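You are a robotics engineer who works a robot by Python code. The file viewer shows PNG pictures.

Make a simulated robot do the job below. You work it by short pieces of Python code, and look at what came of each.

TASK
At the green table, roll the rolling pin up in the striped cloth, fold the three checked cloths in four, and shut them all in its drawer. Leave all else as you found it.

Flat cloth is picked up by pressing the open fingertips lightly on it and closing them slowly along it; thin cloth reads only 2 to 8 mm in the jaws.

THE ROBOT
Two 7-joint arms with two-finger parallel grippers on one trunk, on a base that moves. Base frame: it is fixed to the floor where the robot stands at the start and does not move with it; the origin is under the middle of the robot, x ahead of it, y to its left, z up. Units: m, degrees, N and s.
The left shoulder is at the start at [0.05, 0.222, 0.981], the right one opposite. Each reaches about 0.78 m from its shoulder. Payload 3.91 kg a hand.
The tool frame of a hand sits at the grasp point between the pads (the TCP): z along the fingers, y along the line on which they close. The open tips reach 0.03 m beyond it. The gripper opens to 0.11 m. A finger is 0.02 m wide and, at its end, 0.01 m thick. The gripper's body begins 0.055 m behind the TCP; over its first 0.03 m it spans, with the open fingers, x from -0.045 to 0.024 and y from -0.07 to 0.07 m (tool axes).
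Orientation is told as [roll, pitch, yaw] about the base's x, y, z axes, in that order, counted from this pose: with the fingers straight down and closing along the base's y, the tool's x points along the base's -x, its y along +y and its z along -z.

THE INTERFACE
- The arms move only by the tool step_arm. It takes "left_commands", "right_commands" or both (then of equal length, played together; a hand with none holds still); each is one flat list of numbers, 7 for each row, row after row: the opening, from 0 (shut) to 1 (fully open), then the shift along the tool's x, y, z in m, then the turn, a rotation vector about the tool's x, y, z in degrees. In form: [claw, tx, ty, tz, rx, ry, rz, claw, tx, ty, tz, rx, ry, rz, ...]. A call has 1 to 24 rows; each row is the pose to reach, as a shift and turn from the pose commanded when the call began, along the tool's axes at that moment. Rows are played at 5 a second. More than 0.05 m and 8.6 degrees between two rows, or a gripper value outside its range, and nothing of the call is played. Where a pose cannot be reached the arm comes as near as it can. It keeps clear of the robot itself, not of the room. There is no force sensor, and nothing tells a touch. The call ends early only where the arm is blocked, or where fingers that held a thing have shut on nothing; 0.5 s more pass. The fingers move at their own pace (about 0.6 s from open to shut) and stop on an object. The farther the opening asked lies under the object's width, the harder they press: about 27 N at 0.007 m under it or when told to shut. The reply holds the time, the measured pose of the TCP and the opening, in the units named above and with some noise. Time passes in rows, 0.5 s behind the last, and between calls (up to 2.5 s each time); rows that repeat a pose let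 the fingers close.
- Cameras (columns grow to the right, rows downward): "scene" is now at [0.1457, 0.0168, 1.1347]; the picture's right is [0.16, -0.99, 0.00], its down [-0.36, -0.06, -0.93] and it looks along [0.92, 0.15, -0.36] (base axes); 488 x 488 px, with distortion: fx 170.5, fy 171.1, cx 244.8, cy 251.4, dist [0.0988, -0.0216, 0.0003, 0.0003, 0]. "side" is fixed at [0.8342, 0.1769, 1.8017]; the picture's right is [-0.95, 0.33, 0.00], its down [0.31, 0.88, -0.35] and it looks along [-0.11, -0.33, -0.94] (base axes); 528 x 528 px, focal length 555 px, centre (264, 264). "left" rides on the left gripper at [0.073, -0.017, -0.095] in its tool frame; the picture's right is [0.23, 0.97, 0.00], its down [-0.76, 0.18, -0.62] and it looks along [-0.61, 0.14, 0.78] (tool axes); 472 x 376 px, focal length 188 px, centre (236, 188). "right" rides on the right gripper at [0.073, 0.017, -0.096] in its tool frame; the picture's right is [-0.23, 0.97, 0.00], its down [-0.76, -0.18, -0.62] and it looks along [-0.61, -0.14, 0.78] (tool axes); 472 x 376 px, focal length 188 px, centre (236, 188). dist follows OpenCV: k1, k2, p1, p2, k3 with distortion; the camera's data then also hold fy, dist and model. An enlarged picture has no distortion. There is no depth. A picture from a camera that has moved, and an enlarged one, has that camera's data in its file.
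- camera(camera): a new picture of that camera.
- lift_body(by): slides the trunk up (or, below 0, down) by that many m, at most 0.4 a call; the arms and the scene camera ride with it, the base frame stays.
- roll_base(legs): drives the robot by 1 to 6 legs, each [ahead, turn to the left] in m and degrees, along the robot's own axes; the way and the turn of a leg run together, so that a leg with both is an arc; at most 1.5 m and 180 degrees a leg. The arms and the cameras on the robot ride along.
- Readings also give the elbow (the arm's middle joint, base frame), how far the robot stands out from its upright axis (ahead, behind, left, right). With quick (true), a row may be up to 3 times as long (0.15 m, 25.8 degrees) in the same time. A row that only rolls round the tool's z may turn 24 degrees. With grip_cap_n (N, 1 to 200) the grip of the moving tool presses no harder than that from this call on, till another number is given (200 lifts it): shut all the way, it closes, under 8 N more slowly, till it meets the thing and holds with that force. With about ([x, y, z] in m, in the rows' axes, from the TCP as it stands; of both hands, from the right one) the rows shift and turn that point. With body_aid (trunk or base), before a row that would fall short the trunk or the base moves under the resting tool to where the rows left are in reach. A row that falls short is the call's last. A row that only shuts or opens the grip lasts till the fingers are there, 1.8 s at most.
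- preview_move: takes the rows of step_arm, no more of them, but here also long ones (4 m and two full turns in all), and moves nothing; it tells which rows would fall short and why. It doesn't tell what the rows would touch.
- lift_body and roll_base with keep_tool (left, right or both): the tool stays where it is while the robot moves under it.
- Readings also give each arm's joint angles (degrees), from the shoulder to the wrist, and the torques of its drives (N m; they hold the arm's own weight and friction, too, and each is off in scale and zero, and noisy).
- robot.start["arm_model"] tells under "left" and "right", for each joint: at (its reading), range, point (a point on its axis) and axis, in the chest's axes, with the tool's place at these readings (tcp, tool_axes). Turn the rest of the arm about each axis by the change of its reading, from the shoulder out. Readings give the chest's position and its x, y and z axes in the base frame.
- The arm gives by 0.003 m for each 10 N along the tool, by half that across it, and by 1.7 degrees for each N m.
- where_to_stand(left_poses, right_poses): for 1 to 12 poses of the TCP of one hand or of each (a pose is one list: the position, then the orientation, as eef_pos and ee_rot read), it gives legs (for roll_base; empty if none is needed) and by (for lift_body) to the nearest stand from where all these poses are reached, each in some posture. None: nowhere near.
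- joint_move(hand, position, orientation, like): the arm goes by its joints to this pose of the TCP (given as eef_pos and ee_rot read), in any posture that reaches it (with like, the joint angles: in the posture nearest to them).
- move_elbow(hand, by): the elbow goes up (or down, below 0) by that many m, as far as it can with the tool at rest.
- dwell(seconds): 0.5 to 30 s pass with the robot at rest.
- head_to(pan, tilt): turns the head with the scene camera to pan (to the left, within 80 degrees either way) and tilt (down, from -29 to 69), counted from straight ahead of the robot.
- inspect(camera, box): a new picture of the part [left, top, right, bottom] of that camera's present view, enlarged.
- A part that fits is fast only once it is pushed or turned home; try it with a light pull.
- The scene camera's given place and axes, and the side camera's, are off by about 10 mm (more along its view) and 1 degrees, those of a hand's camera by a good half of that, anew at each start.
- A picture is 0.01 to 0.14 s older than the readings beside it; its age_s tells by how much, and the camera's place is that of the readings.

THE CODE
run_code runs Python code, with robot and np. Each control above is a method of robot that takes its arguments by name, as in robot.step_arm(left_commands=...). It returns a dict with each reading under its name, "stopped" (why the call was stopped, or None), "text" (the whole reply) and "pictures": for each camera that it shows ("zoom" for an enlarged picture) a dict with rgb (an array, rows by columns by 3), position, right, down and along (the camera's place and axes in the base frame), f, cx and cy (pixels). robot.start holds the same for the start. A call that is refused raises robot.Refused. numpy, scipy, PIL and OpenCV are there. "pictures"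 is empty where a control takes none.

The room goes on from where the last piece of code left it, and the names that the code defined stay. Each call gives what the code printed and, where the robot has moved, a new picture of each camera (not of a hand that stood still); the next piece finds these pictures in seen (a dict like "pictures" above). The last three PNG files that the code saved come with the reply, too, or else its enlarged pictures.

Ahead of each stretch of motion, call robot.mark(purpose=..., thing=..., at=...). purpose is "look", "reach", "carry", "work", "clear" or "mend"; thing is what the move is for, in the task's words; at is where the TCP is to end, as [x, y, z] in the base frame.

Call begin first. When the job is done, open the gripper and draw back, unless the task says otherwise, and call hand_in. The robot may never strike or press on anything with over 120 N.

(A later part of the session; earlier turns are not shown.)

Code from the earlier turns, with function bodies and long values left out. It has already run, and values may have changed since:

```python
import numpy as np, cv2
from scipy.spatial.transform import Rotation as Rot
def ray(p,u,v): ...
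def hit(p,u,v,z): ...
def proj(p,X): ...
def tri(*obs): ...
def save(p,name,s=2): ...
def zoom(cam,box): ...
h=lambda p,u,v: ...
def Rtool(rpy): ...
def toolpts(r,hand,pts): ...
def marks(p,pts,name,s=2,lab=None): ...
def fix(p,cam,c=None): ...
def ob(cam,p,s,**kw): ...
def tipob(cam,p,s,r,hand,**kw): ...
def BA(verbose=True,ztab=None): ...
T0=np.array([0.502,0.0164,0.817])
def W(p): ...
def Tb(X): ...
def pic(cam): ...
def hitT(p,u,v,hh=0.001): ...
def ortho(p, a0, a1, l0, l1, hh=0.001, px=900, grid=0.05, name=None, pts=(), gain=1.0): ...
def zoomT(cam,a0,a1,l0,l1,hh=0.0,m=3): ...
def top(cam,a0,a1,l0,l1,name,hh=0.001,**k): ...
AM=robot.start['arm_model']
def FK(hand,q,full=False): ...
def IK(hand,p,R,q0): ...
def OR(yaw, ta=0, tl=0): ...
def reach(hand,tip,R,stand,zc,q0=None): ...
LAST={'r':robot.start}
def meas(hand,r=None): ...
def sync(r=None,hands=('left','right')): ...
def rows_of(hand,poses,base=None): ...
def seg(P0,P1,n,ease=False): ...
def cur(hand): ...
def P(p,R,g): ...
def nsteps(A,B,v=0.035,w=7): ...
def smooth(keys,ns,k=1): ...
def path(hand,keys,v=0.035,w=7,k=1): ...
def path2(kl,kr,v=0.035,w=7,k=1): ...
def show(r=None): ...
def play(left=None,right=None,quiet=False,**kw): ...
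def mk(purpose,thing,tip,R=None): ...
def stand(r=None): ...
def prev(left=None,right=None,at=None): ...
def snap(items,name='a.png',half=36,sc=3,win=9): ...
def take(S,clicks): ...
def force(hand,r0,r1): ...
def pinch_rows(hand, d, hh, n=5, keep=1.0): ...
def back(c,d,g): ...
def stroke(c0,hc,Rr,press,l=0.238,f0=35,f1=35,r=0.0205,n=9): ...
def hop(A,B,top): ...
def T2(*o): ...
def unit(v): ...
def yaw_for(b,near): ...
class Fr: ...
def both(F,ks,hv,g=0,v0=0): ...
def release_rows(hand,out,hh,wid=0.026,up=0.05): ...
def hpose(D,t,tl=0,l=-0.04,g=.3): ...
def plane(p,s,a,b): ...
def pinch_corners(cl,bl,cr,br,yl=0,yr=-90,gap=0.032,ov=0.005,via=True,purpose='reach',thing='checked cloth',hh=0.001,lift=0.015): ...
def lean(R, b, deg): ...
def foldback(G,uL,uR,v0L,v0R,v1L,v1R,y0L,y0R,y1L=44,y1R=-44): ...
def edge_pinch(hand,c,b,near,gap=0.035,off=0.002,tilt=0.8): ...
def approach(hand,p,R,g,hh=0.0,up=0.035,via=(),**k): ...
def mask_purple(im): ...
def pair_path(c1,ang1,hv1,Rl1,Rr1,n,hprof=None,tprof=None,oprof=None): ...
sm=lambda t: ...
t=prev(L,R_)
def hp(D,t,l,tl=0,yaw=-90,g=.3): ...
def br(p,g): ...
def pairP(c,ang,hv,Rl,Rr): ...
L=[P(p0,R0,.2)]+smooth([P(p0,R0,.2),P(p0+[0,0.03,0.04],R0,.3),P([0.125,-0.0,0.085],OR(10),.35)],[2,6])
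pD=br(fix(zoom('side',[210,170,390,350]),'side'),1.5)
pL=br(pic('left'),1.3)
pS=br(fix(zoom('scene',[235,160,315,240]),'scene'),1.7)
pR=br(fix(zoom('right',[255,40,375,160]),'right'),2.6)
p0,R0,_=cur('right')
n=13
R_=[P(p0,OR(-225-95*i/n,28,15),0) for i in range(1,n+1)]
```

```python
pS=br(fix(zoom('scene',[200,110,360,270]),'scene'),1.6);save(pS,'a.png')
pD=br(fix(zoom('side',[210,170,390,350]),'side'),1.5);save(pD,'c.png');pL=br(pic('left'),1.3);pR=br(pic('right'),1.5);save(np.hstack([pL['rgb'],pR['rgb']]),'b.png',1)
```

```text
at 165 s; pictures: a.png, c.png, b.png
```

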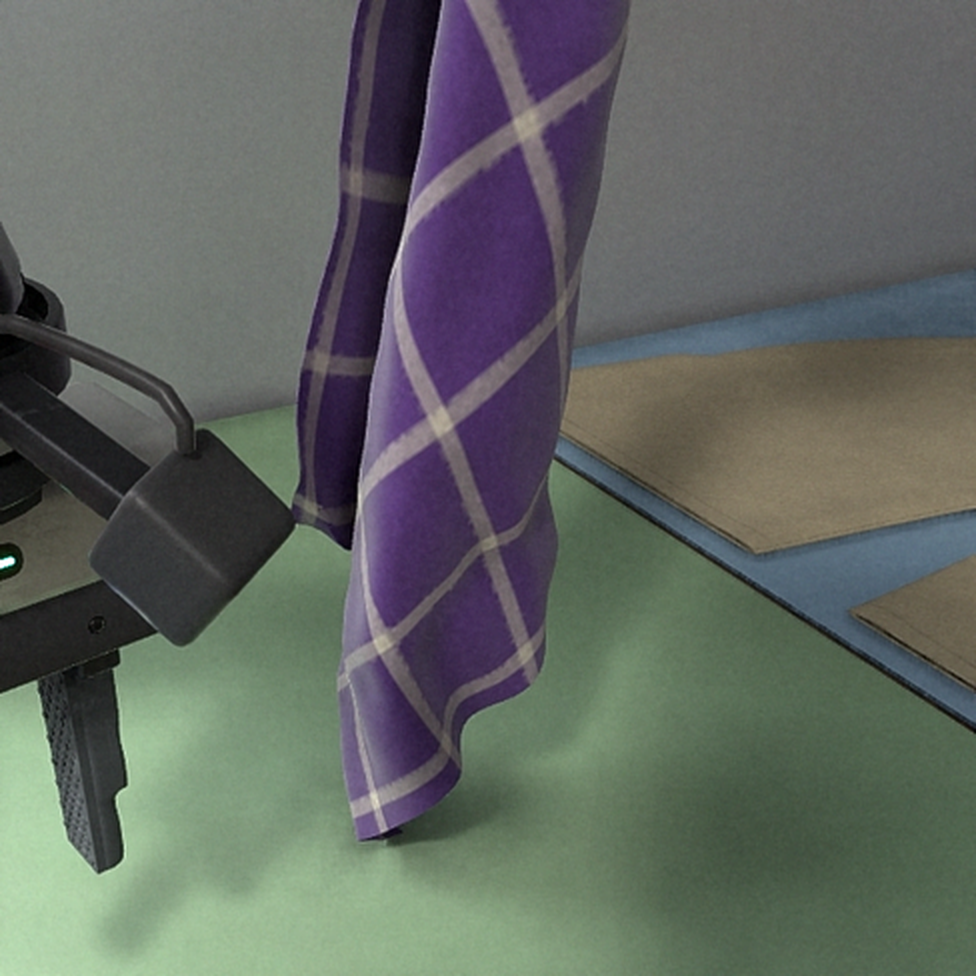

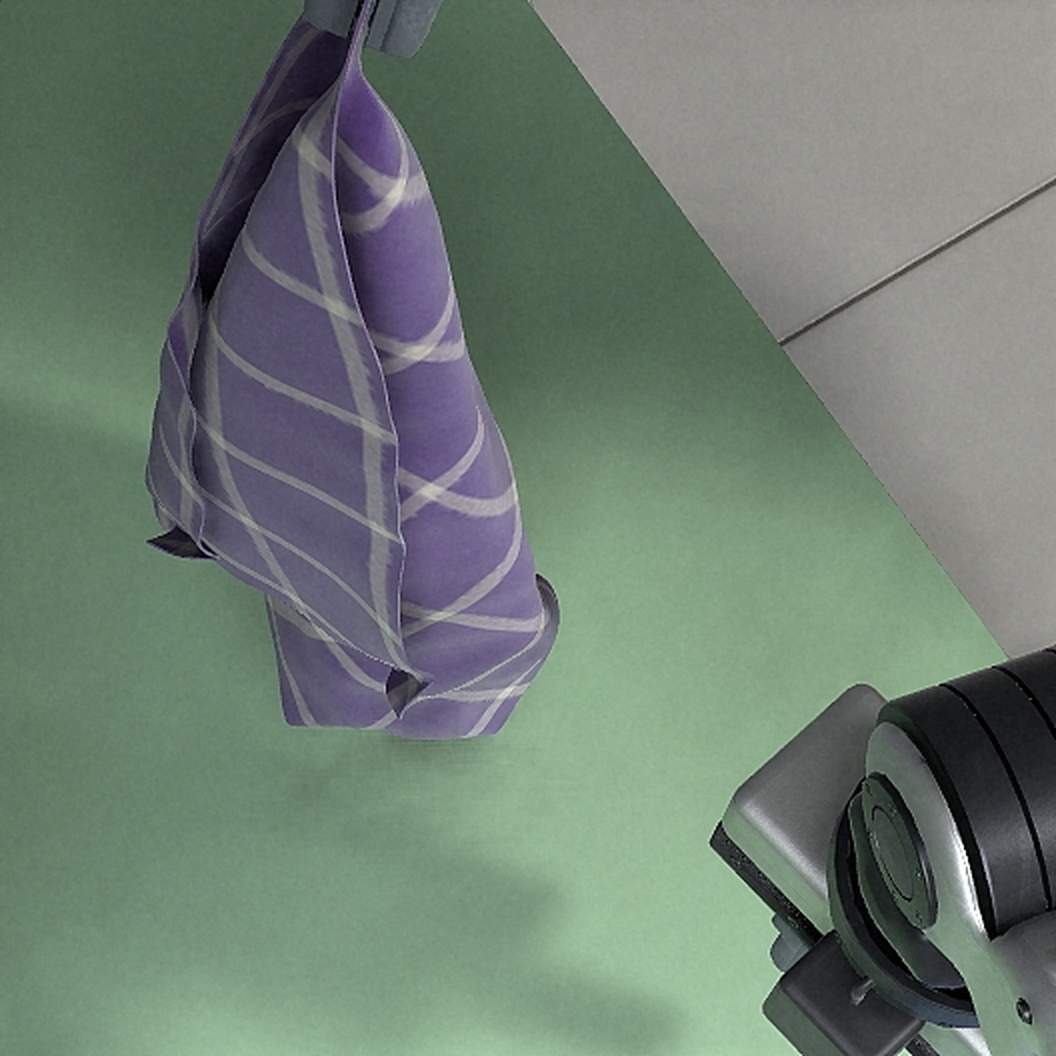

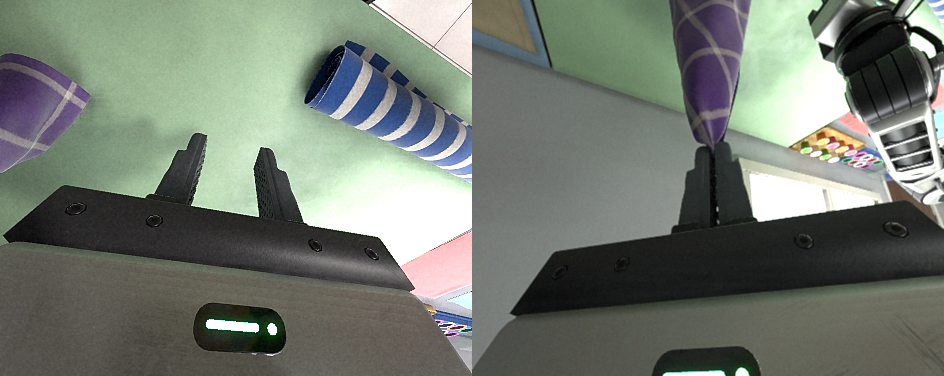

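```python
import inspect as _i
pS=pic('scene'); pD=pic('side'); pL=pic('left')
save(pS,'s.png',2); save(pD,'d.png',2); save(pL,'l.png',2)
```

```text
at 165 s; pictures: s.png, d.png, l.png
```

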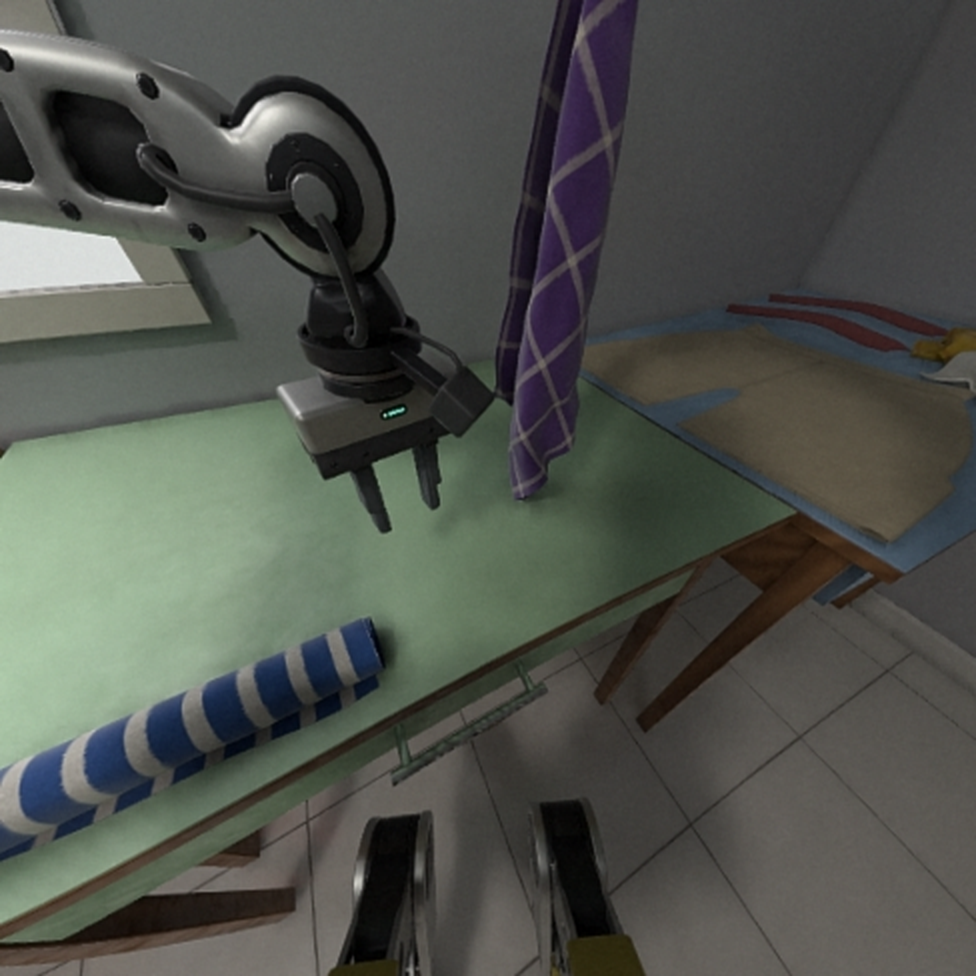

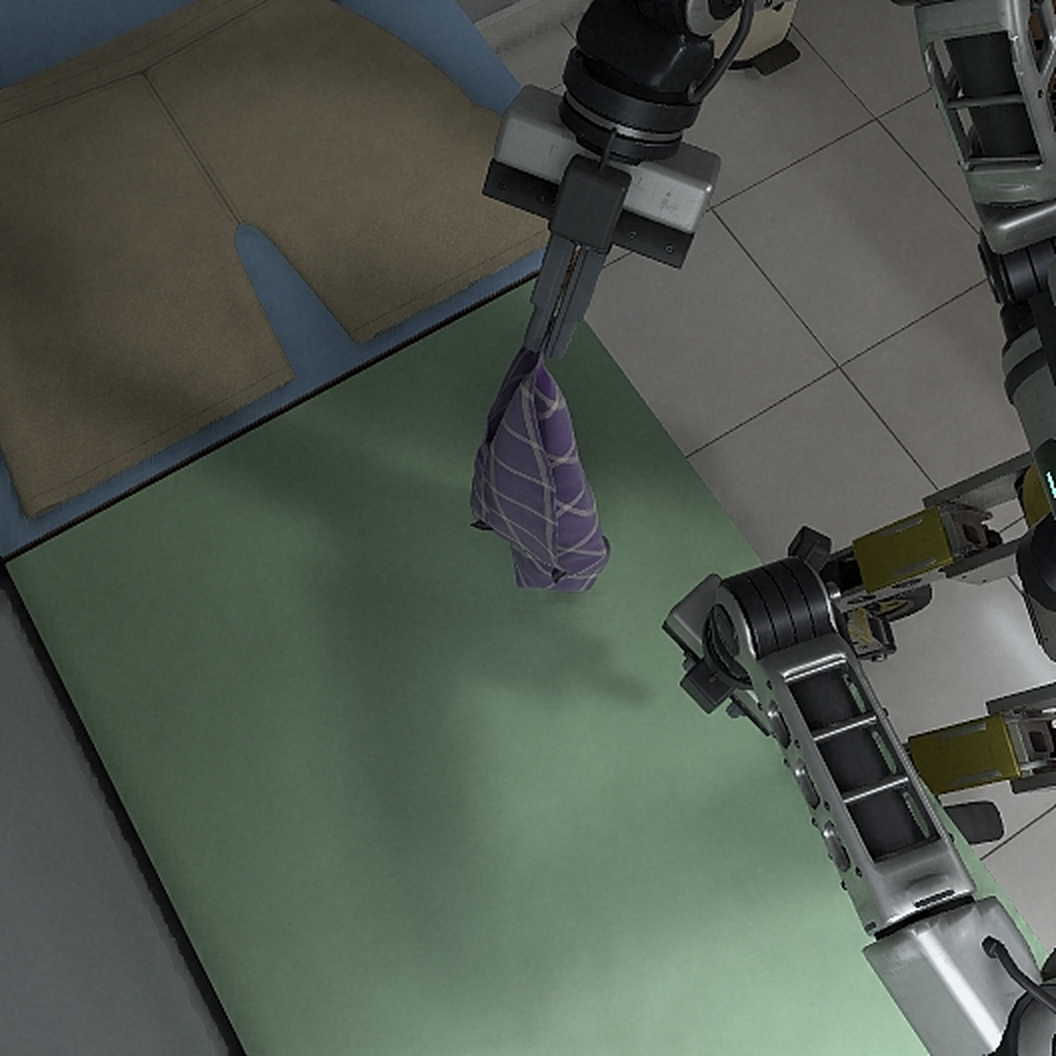

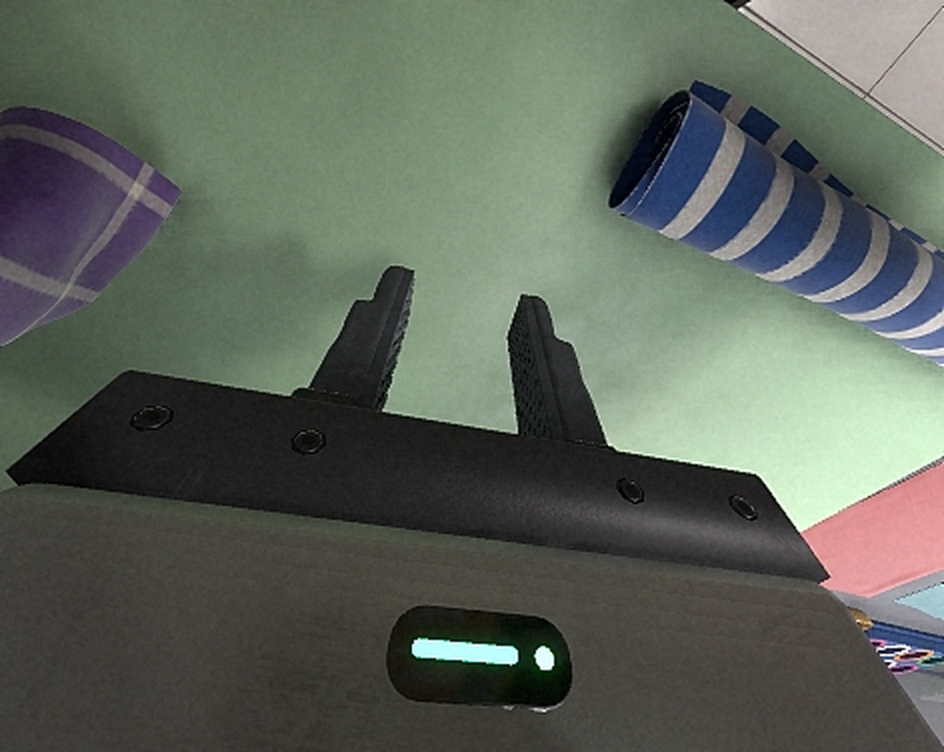

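```python
pS=zoom('scene',[215,130,335,260]); pD=zoom('side',[205,190,335,320])
def saveb(p,name,s=2,gain=1.6):
    from PIL import Image
    im=np.clip((p['rgb']/255.)**0.8*255*gain/1.2,0,255).astype(np.uint8)
    Image.fromarray(im).resize((im.shape[1]*s,im.shape[0]*s),Image.LANCZOS).save(name)
saveb(pS,'s.png'); saveb(pD,'d.png')
print(pS['rgb'].shape,pD['rgb'].shape)
print(cur('left'),cur('right'))
print(OR(0),OR(0,20,0),OR(0,0,20))
print(P((0.1,0,0.1),OR(0),0.3))
```

```text
(488, 488, 3) (528, 528, 3)
(array([ 0.125, -0.   ,  0.085]), array([[-0.9848, -0.1736,  0.    ],
       [-0.1736,  0.9848,  0.    ],
       [-0.    , -0.    , -1.    ]]), 0.35) (array([ 0.18, -0.19,  0.41]), array([[-0.6368, -0.6157,  0.464 ],
       [-0.5736,  0.7805,  0.2486],
       [-0.5153, -0.1078, -0.8502]]), 0)
[[-1.  0.  0.]
 [ 0.  1.  0.]
 [ 0.  0. -1.]] [[-0.9397  0.      0.342 ]
 [ 0.      1.      0.    ]
 [-0.342   0.     -0.9397]] [[-1.      0.      0.    ]
 [ 0.      0.9397  0.342 ]
 [ 0.      0.342  -0.9397]]
(array([0.1, 0. , 0.1]), array([[-1.,  0.,  0.],
       [ 0.,  1.,  0.],
       [ 0.,  0., -1.]]), 0.3)
at 165 s; pictures: s.png, d.png
```

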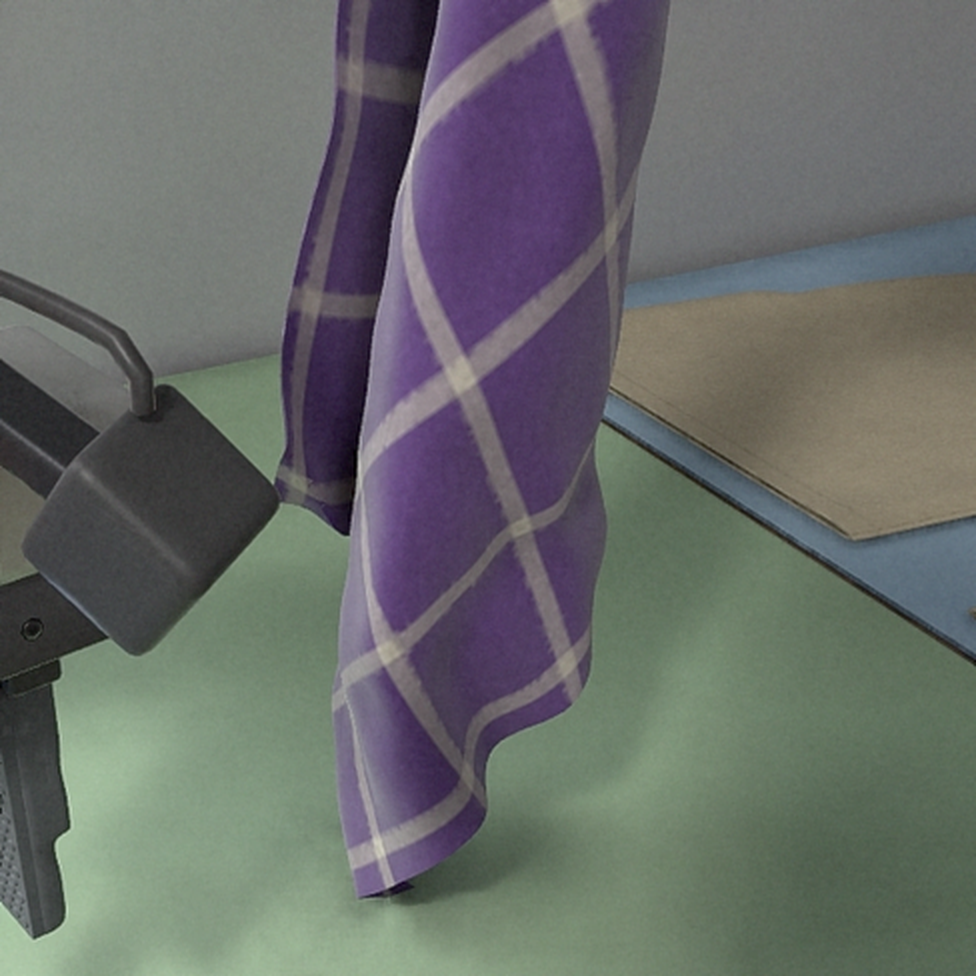

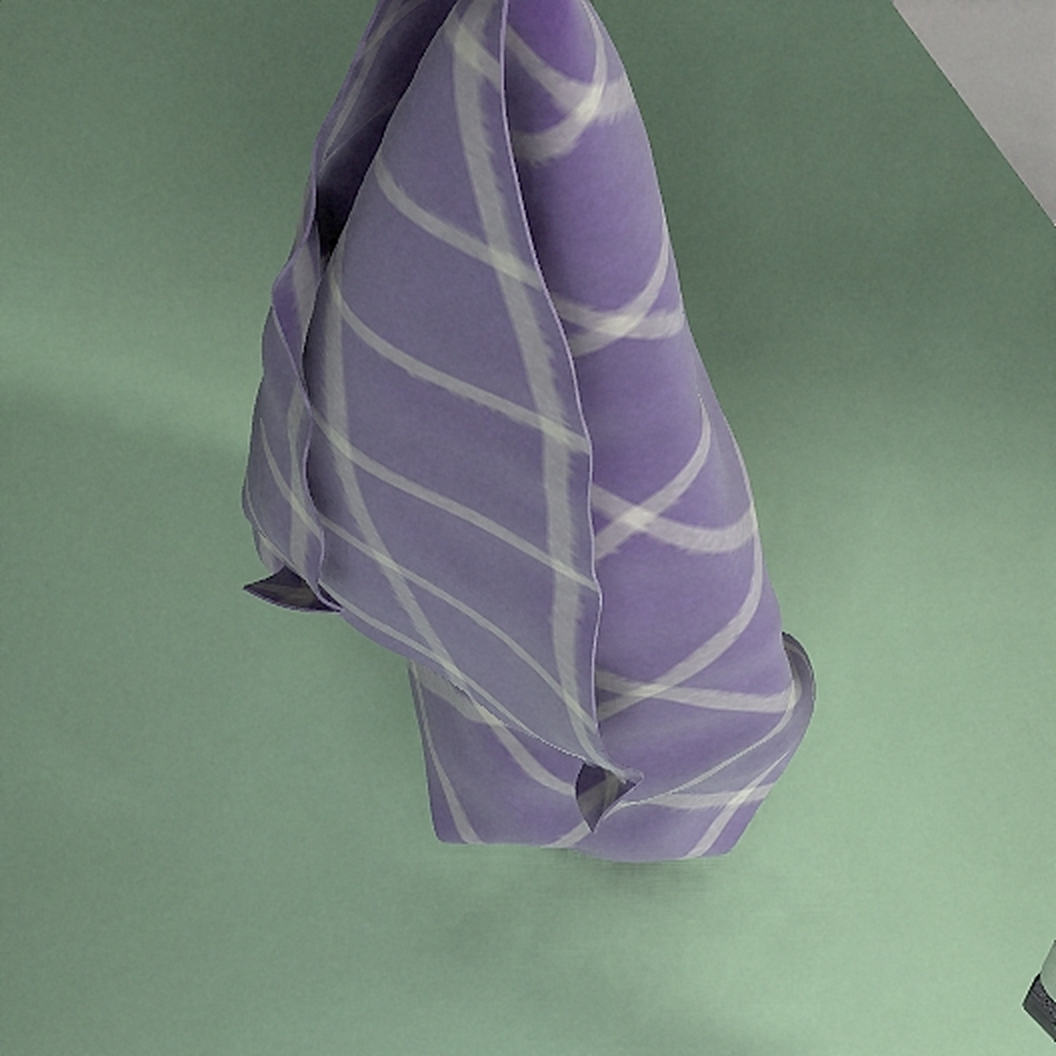

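```python
print(T2((pS,2,278,490),(pD,2,605,778)))
print(T2((pS,2,280,468),(pD,2,598,735)))
print(T2((pS,2,290,298),(pD,2,598,590)))
print(T2((pS,2,337,70),(pD,2,588,445)))
print(T2((pS,2,345,532),(pD,2,470,690)))
```

```text
(array([ 0.1968, -0.1282,  0.156 ]), [0.0097, 0.0097])
(array([ 0.1958, -0.1313,  0.1636]), [0.0126, 0.0126])
(array([ 0.1928, -0.137 ,  0.2114]), [0.0175, 0.0175])
(array([ 0.1917, -0.1466,  0.2607]), [0.0166, 0.0166])
(array([ 0.2066, -0.1603,  0.1322]), [0.0139, 0.0139])
at 165 s; pictures: none, as the robot has not moved
```

```python
for s in [(245,587),(330,605),(640,778),(594,830),(578,765)]:
    print(s,T2((pS,2,278,490),(pD,2,*s)))
print('bottom', T2((pS,2,358,897),(pD,2,730,850)), T2((pS,2,358,897),(pD,2,770,790)))
for h in [0.08,0.1,0.12,0.14,0.16,0.2]:
    print(h,hitT(pS,278/2,490/2,h),hitT(pD,605/2,778/2,h),hitT(pD,290/2,595/2,h))
print(stand())
```

```text
(245, 587) (array([ 0.24  , -0.177 ,  0.1375]), [0.037, 0.037])
(330, 605) (array([ 0.2277, -0.167 ,  0.1434]), [0.033, 0.033])
(640, 778) (array([ 0.1914, -0.1247,  0.159 ]), [0.0089, 0.0089])
(594, 830) (array([ 0.202 , -0.126 ,  0.1523]), [0.0051, 0.0051])
(578, 765) (array([ 0.2001, -0.1317,  0.1545]), [0.0116, 0.0116])
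bottom (array([ 0.1556, -0.1359,  0.0284]), [0.0069, 0.0069]) (array([ 0.1449, -0.1348,  0.0408]), [0.0119, 0.0119])
0.08 [ 0.3251 -0.1809  0.08  ] [ 0.1783 -0.158   0.08  ] [ 0.2131 -0.2285  0.08  ]
0.1 [ 0.2907 -0.1641  0.1   ] [ 0.1823 -0.1527  0.1   ] [ 0.2164 -0.2217  0.1   ]
0.12 [ 0.2564 -0.1472  0.12  ] [ 0.1863 -0.1474  0.12  ] [ 0.2196 -0.2148  0.12  ]
0.14 [ 0.2221 -0.1304  0.14  ] [ 0.1903 -0.1421  0.14  ] [ 0.2229 -0.208   0.14  ]
0.16 [ 0.1877 -0.1135  0.16  ] [ 0.1943 -0.1368  0.16  ] [ 0.2261 -0.2011  0.16  ]
0.2 [ 0.119  -0.0799  0.2   ] [ 0.2024 -0.1262  0.2   ] [ 0.2326 -0.1874  0.2   ]
(np.float64(-0.23256939744795288), np.float64(0.08829482074672401), np.float64(-22.355954336497128), 1.0411)
at 165 s; pictures: none, as the robot has not moved
```

```python
pS2=fix(pS,'scene'); pD2=fix(pD,'side')
for s,d in [((278,490),(605,778)),((278,490),(640,778)),((278,490),(594,830)),((280,468),(598,735)),((290,298),(598,590)),((337,70),(588,445)),((345,532),(470,690))]:
    print(s,d,T2((pS2,2,*s),(pD2,2,*d)))
```

```text
(278, 490) (605, 778) (array([ 0.1955, -0.1319,  0.1446]), [0.0035, 0.0035])
(278, 490) (640, 778) (array([ 0.19  , -0.1284,  0.1477]), [0.0027, 0.0027])
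(278, 490) (594, 830) (array([ 0.2007, -0.1296,  0.1411]), [0.0012, 0.0012])
(280, 468) (598, 735) (array([ 0.1945, -0.1352,  0.1519]), [0.0065, 0.0065])
(290, 298) (598, 590) (array([ 0.1914, -0.1415,  0.1991]), [0.012, 0.012])
(337, 70) (588, 445) (array([ 0.19  , -0.1515,  0.2481]), [0.0117, 0.0117])
(345, 532) (470, 690) (array([ 0.2054, -0.1641,  0.1207]), [0.0075, 0.0075])
at 165 s; pictures: none, as the robot has not moved
```

```python
from PIL import Image, ImageDraw
pS=zoom('scene',[215,80,375,260]); pS2=fix(pS,'scene')
im=Image.fromarray(np.clip((pS['rgb']/255.)**0.8*255*1.35,0,255).astype(np.uint8)).resize((pS['rgb'].shape[1]*2,pS['rgb'].shape[0]*2),Image.LANCZOS)
dr=ImageDraw.Draw(im)
for d,c in [((594,830),'red'),((640,778),'orange'),((598,735),'yellow'),((598,590),'lime'),((588,445),'cyan'),((540,280),'blue'),((245,587),'magenta')]:
    pts=[]
    for h in np.arange(0.06,0.36,0.02):
        X=hitT(pD2,d[0]/2,d[1]/2,h);uv=np.array(proj(pS2,W(X)))*2;pts.append(tuple(uv))
        dr.text(tuple(uv),'%.2f'%h,fill=c)
    dr.line(pts,fill=c)
im.save('s.png')
pR=pic('right'); saveb(pR,'r.png')
```

```text
at 165 s; pictures: s.png, r.png
```

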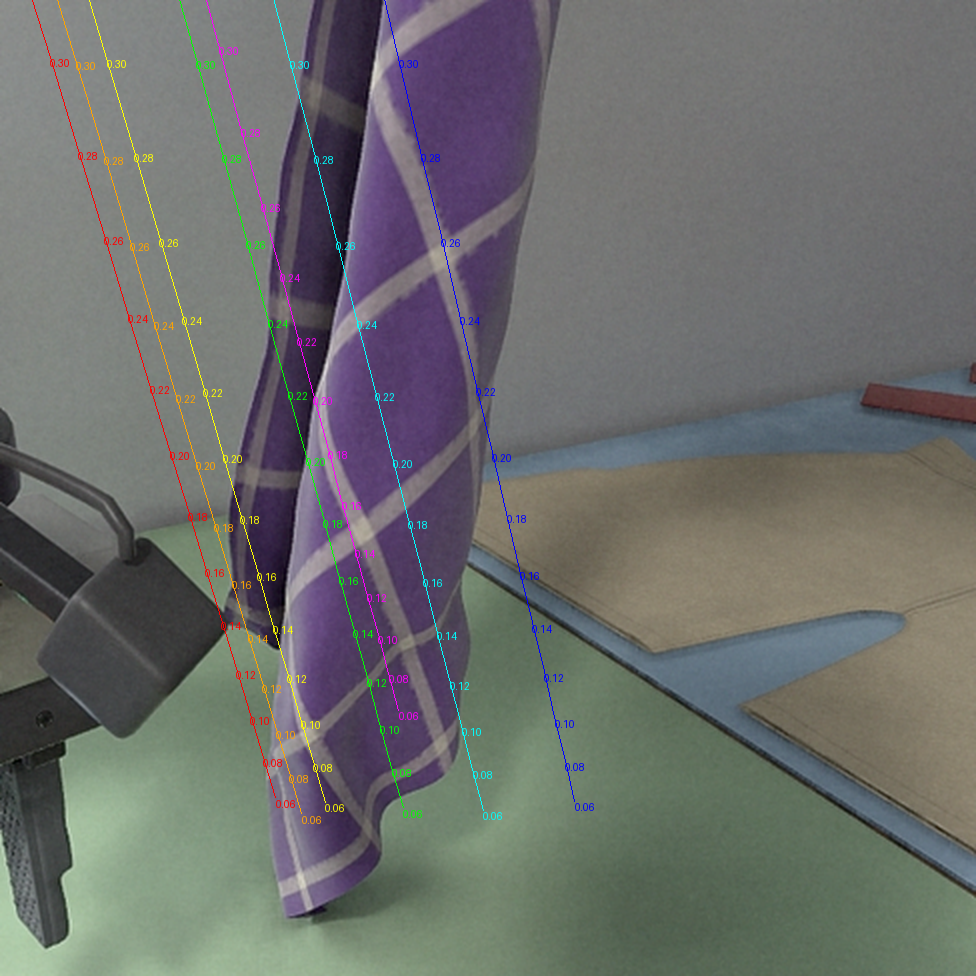

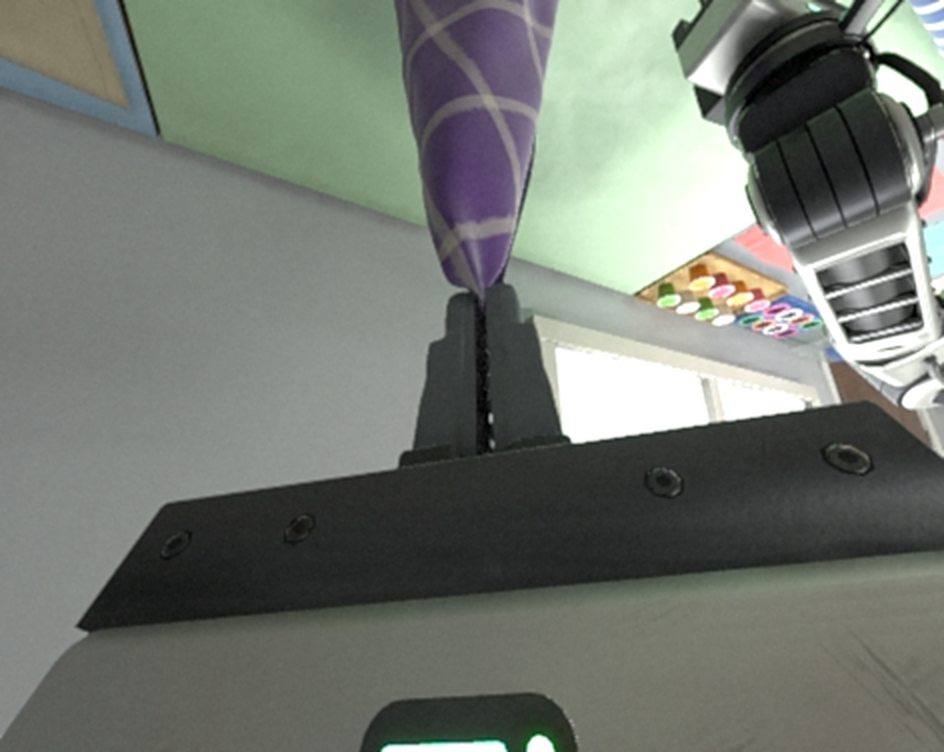

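```python
z=zoom('side',[235,145,305,215]); saveb(z,'d.png',2)
z2=zoom('right',[195,85,285,175]); saveb(z2,'r.png',2,1.3)
for s,d in [((360,525),(640,520)),((360,525),(650,690)),((310,735),(650,690)),((310,735),(745,797)),((435,252),(615,325)),((435,252),(640,520)),((325,355),(640,520)),((290,590),(650,690)),((275,755),(745,797))]:
    print(s,d,T2((pS2,2,*s),(pD2,2,*d)))
for h in [0.1,0.15,0.2]:
    print(h,hitT(pD2,780/2,640/2,h),hitT(pS2,290/2,590/2,h))
show()
```

```text
(360, 525) (640, 520) (array([ 0.1685, -0.1656,  0.1816]), [0.0005, 0.0005])
(360, 525) (650, 690) (array([ 0.1761, -0.1524,  0.1761]), [0.0157, 0.0157])
(310, 735) (650, 690) (array([ 0.1685, -0.1547,  0.1012]), [0.0027, 0.0027])
(310, 735) (745, 797) (array([ 0.1606, -0.1357,  0.1071]), [0.0099, 0.0099])
(435, 252) (615, 325) (array([ 0.1691, -0.1788,  0.2575]), [0.0026, 0.0026])
(435, 252) (640, 520) (array([ 0.1738, -0.1624,  0.2524]), [0.0196, 0.0196])
(325, 355) (640, 520) (array([ 0.1799, -0.1521,  0.2318]), [0.0011, 0.0011])
(290, 590) (650, 690) (array([ 0.1793, -0.1438,  0.1576]), [0.0013, 0.0013])
(275, 755) (745, 797) (array([ 0.1624, -0.1301,  0.1011]), [0.0025, 0.0025])
0.1 [ 0.1383 -0.1526  0.1   ] [ 0.2823 -0.2065  0.1   ]
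0.15 [ 0.1509 -0.1398  0.15  ] [ 0.1931 -0.1535  0.15  ]
0.2 [ 0.1636 -0.1271  0.2   ] [ 0.1039 -0.1004  0.2   ]
left tip [ 0.1251 -0.0003  0.0853] err mm [ 0.1 -0.3  0.3] deg 0.1 w 0.0388 q [ 117   26 -103  111  -68   81  -67] tq [10.44, 0.18, 4.83, -1.72, 0.0, -0.09, -0.09]
right tip [ 0.1798 -0.1903  0.4096] err mm [-0.2 -0.3 -0.4] deg 0.3 w 0.002 q [ 151   23 -122   62  -32   83  153] tq [10.86, -0.93, 3.35, -3.87, 0.17, -0.6, 0.03]
t 164.2 stopped None chest [0.2555, 0.0499, 1.0411]
at 165 s; pictures: d.png, r.png
```

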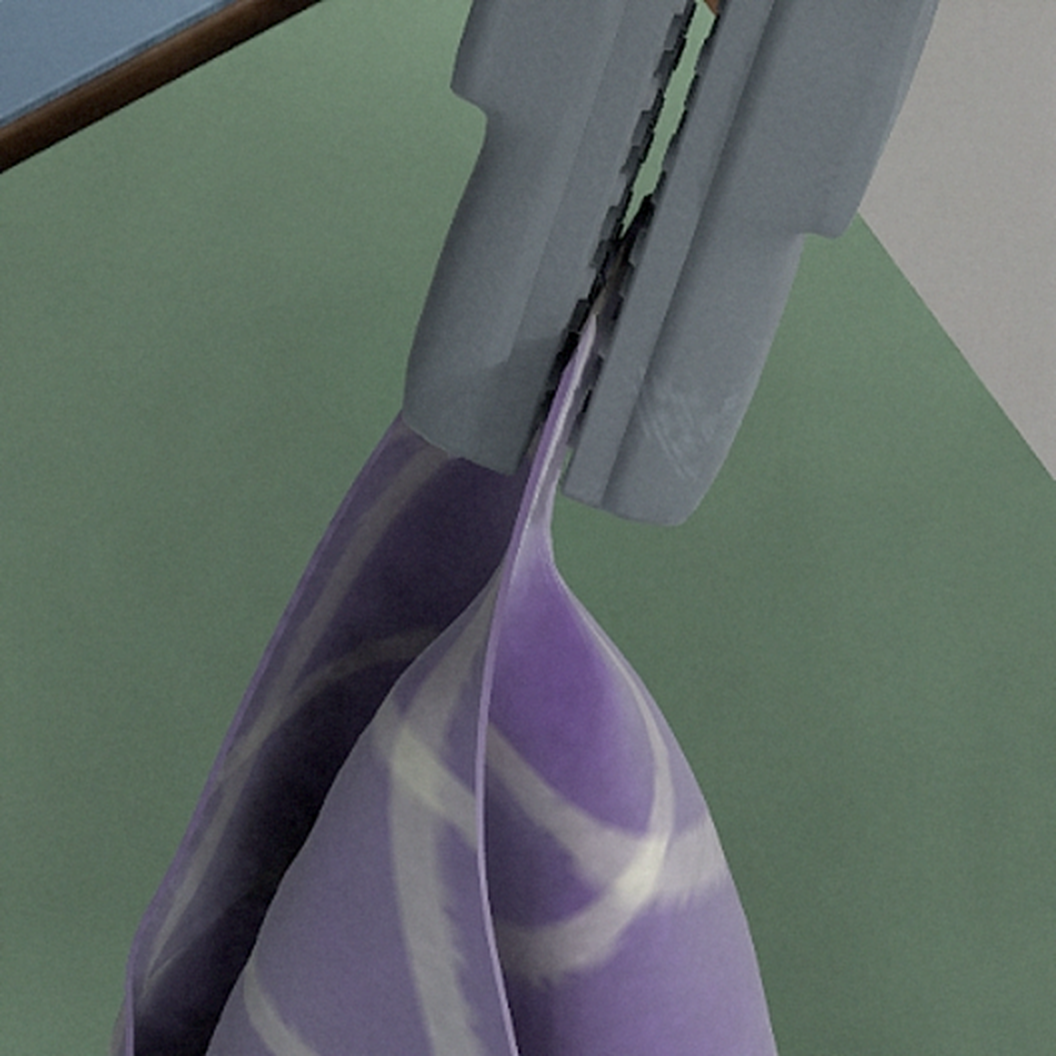

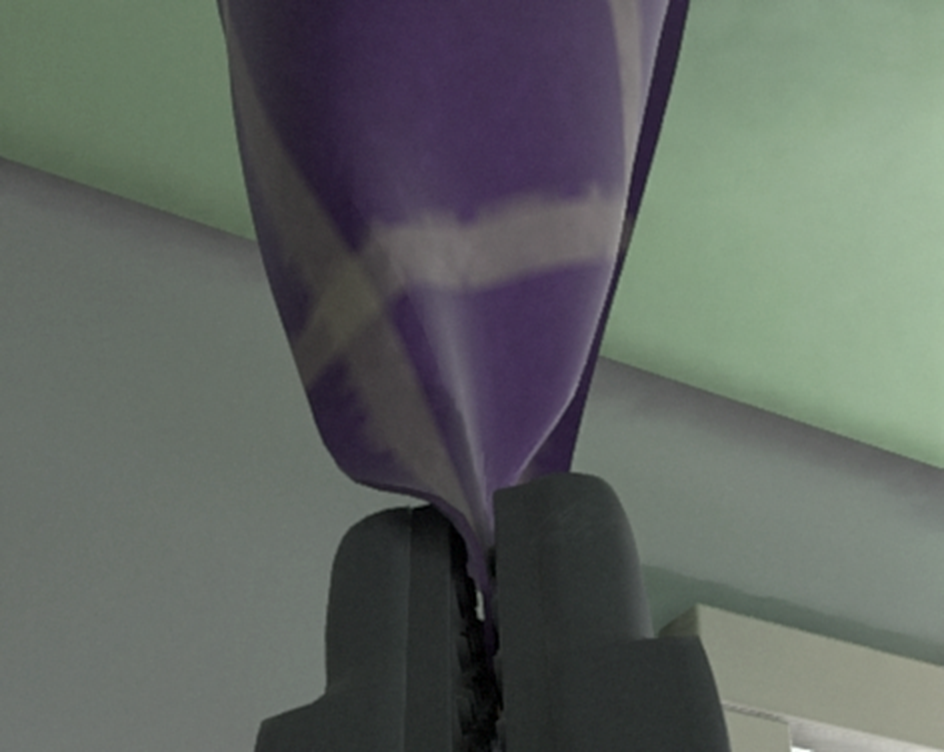

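```python
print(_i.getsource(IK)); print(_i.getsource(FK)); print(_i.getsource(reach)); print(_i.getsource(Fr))
def Rzy(z,y):
    z=np.array(z,float);z/=np.linalg.norm(z);y=np.array(y,float);y-=z*(y@z);y/=np.linalg.norm(y);return np.array([np.cross(y,z),y,z]).T
t=np.radians(22);dh=np.array([0.26,-0.966,0])
Rg=Rzy(dh*np.cos(t)+[0,0,-np.sin(t)],[-0.966,-0.26,0])
gtip=np.array([0.2015,-0.152,0.153])
pre=gtip-0.055*Rg[:,2]
L=path('left',[P(pre+[-0.02,0.03,0.0],Rg,0.26),P(pre,Rg,0.26)])
print(len(L),pre); prev(left=L+[P(gtip,Rg,0.26)])
```

```text
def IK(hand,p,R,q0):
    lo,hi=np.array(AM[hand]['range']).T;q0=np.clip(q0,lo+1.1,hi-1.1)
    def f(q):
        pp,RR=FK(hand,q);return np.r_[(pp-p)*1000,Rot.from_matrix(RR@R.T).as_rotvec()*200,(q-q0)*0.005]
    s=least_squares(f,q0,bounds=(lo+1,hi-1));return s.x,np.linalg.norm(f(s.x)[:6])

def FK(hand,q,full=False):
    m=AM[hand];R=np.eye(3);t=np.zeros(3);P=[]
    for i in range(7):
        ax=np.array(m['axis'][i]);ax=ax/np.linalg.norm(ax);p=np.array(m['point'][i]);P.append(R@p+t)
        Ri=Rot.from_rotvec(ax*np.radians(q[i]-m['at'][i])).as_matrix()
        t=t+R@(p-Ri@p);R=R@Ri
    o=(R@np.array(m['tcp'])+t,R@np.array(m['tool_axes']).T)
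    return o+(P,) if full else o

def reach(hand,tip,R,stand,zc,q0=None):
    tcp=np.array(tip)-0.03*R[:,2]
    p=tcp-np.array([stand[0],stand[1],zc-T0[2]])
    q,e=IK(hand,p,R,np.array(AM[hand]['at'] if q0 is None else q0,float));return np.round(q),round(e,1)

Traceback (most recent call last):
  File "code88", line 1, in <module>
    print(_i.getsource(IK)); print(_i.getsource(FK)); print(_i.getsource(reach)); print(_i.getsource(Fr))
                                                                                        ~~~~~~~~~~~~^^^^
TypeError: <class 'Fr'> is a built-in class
at 165 s; pictures: none, as the robot has not moved
```

```python
def Rzy(z,y):
    z=np.array(z,float);z/=np.linalg.norm(z);y=np.array(y,float);y-=z*(y@z);y/=np.linalg.norm(y);return np.array([np.cross(y,z),y,z]).T
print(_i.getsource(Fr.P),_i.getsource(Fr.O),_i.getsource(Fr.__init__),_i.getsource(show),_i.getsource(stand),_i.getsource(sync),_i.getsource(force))
t=np.radians(22);dh=np.array([0.26,-0.966,0])
Rg=Rzy(dh*np.cos(t)+[0,0,-np.sin(t)],[-0.966,-0.26,0])
gtip=np.array([0.2015,-0.152,0.153])
pre=gtip-0.055*Rg[:,2]
L=path('left',[P(pre+[-0.02,0.03,0.0],Rg,0.26),P(pre,Rg,0.26)])
print(len(L),pre); prev(left=L+[P(gtip,Rg,0.26)])
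def track(hand,ps,q0=None,every=3):
    s=stand();Q=Rot.from_euler('z',-s[2],degrees=True).as_matrix();o=np.array([s[0],s[1],s[3]-T0[2]])
    q=np.array(q0 if q0 is not None else LAST['r'][hand+'_joints'] if (hand+'_joints') in LAST['r'] else AM[hand]['at'],float)
    for i,(p,R,g) in enumerate(ps):
        q,e=IK(hand,Q@(p-0.03*R[:,2]-o),Q@R,q)
        if i%every==0 or i==len(ps)-1:
            Pj=FK(hand,q,True)[2];print(i,np.round(q),round(e,1),'elbow',np.round(Q.T@Pj[3]+o,3),'wrist',np.round(Q.T@Pj[5]+o,3))
print([k for k in LAST['r'].keys()])
track('left',L+[P(gtip,Rg,0.26)],q0=[117,26,-103,111,-68,81,-67])
```

```text
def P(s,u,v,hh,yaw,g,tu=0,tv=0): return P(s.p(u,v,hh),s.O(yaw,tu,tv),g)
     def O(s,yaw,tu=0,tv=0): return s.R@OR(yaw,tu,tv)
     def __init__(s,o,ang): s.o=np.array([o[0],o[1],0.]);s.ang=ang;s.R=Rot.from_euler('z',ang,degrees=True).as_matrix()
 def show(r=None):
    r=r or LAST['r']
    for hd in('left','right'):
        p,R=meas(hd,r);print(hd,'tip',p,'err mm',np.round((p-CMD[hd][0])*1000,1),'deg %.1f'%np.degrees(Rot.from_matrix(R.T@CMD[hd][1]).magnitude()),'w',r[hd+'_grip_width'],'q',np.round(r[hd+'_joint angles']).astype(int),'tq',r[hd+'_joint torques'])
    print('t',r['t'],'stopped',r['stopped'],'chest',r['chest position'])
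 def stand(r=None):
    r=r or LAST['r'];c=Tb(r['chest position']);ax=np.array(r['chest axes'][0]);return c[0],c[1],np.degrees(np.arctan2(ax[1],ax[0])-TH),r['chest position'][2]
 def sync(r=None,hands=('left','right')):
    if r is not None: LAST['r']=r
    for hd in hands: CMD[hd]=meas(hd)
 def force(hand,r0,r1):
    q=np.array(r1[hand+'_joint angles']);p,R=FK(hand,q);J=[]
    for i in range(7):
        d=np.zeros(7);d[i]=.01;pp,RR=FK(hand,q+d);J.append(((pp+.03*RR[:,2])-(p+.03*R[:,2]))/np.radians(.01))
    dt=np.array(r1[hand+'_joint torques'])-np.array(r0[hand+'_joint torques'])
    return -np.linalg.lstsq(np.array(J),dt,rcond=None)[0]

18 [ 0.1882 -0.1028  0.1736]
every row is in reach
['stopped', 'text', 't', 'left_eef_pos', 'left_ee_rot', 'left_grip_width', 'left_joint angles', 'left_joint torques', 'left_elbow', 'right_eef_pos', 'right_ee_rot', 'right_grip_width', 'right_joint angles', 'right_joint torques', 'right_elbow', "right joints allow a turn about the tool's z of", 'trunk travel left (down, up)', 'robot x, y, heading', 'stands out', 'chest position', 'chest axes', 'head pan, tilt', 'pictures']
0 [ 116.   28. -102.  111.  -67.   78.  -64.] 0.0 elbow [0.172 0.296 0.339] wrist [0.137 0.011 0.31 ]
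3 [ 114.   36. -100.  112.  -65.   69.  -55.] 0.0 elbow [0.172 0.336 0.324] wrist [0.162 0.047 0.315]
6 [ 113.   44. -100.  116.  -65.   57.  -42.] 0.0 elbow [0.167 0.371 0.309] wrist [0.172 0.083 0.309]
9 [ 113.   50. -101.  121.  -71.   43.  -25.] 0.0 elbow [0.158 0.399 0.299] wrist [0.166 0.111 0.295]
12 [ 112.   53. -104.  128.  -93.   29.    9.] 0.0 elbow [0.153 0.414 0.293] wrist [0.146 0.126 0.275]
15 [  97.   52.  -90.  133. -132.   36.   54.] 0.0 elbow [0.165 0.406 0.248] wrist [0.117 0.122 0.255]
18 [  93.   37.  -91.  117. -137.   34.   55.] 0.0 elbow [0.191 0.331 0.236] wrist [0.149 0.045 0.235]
at 165 s; pictures: scene, side
```

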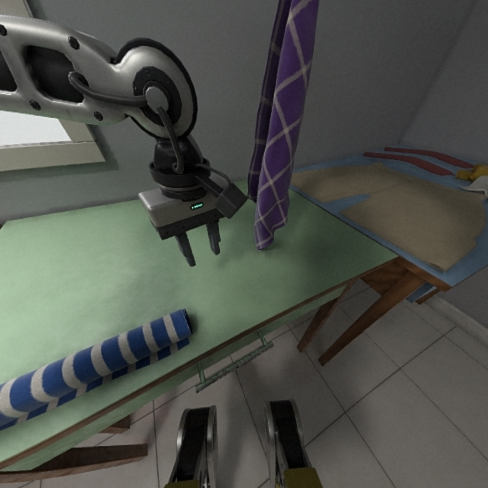

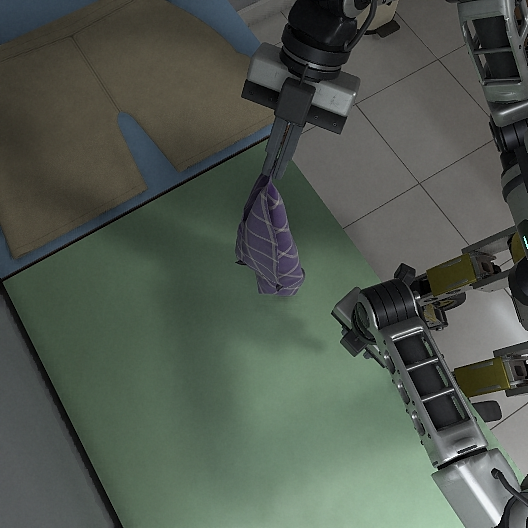

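```python
mk('mend','free corner of the purple checked cloth',gtip,Rg)
play(left=L)
pL=pic('left'); saveb(pL,'l.png',2,1.3)
zS=fix(zoom('scene',[205,140,305,240]),'scene'); saveb(zS,'s.png',2)
zD=fix(zoom('side',[235,240,335,340]),'side'); saveb(zD,'d.png',2)
```

```text
left tip [ 0.188  -0.1036  0.1737] err mm [-0.2 -0.8  0.1] deg 0.2 w 0.0299 q [ 103   46  -97  126 -133   32   58] tq [9.54, -0.34, 5.46, -1.0, -0.4, -0.77, -0.12]
right tip [ 0.1798 -0.1902  0.4096] err mm [-0.2 -0.2 -0.4] deg 0.3 w 0.002 q [ 151   23 -122   62  -32   83  153] tq [11.08, -1.04, 3.37, -4.27, 0.24, -0.51, 0.06]
t 168.9 stopped None chest [0.2553, 0.0499, 1.0413]
at 169 s; pictures: scene, left, side, l.png, s.png, d.png
```

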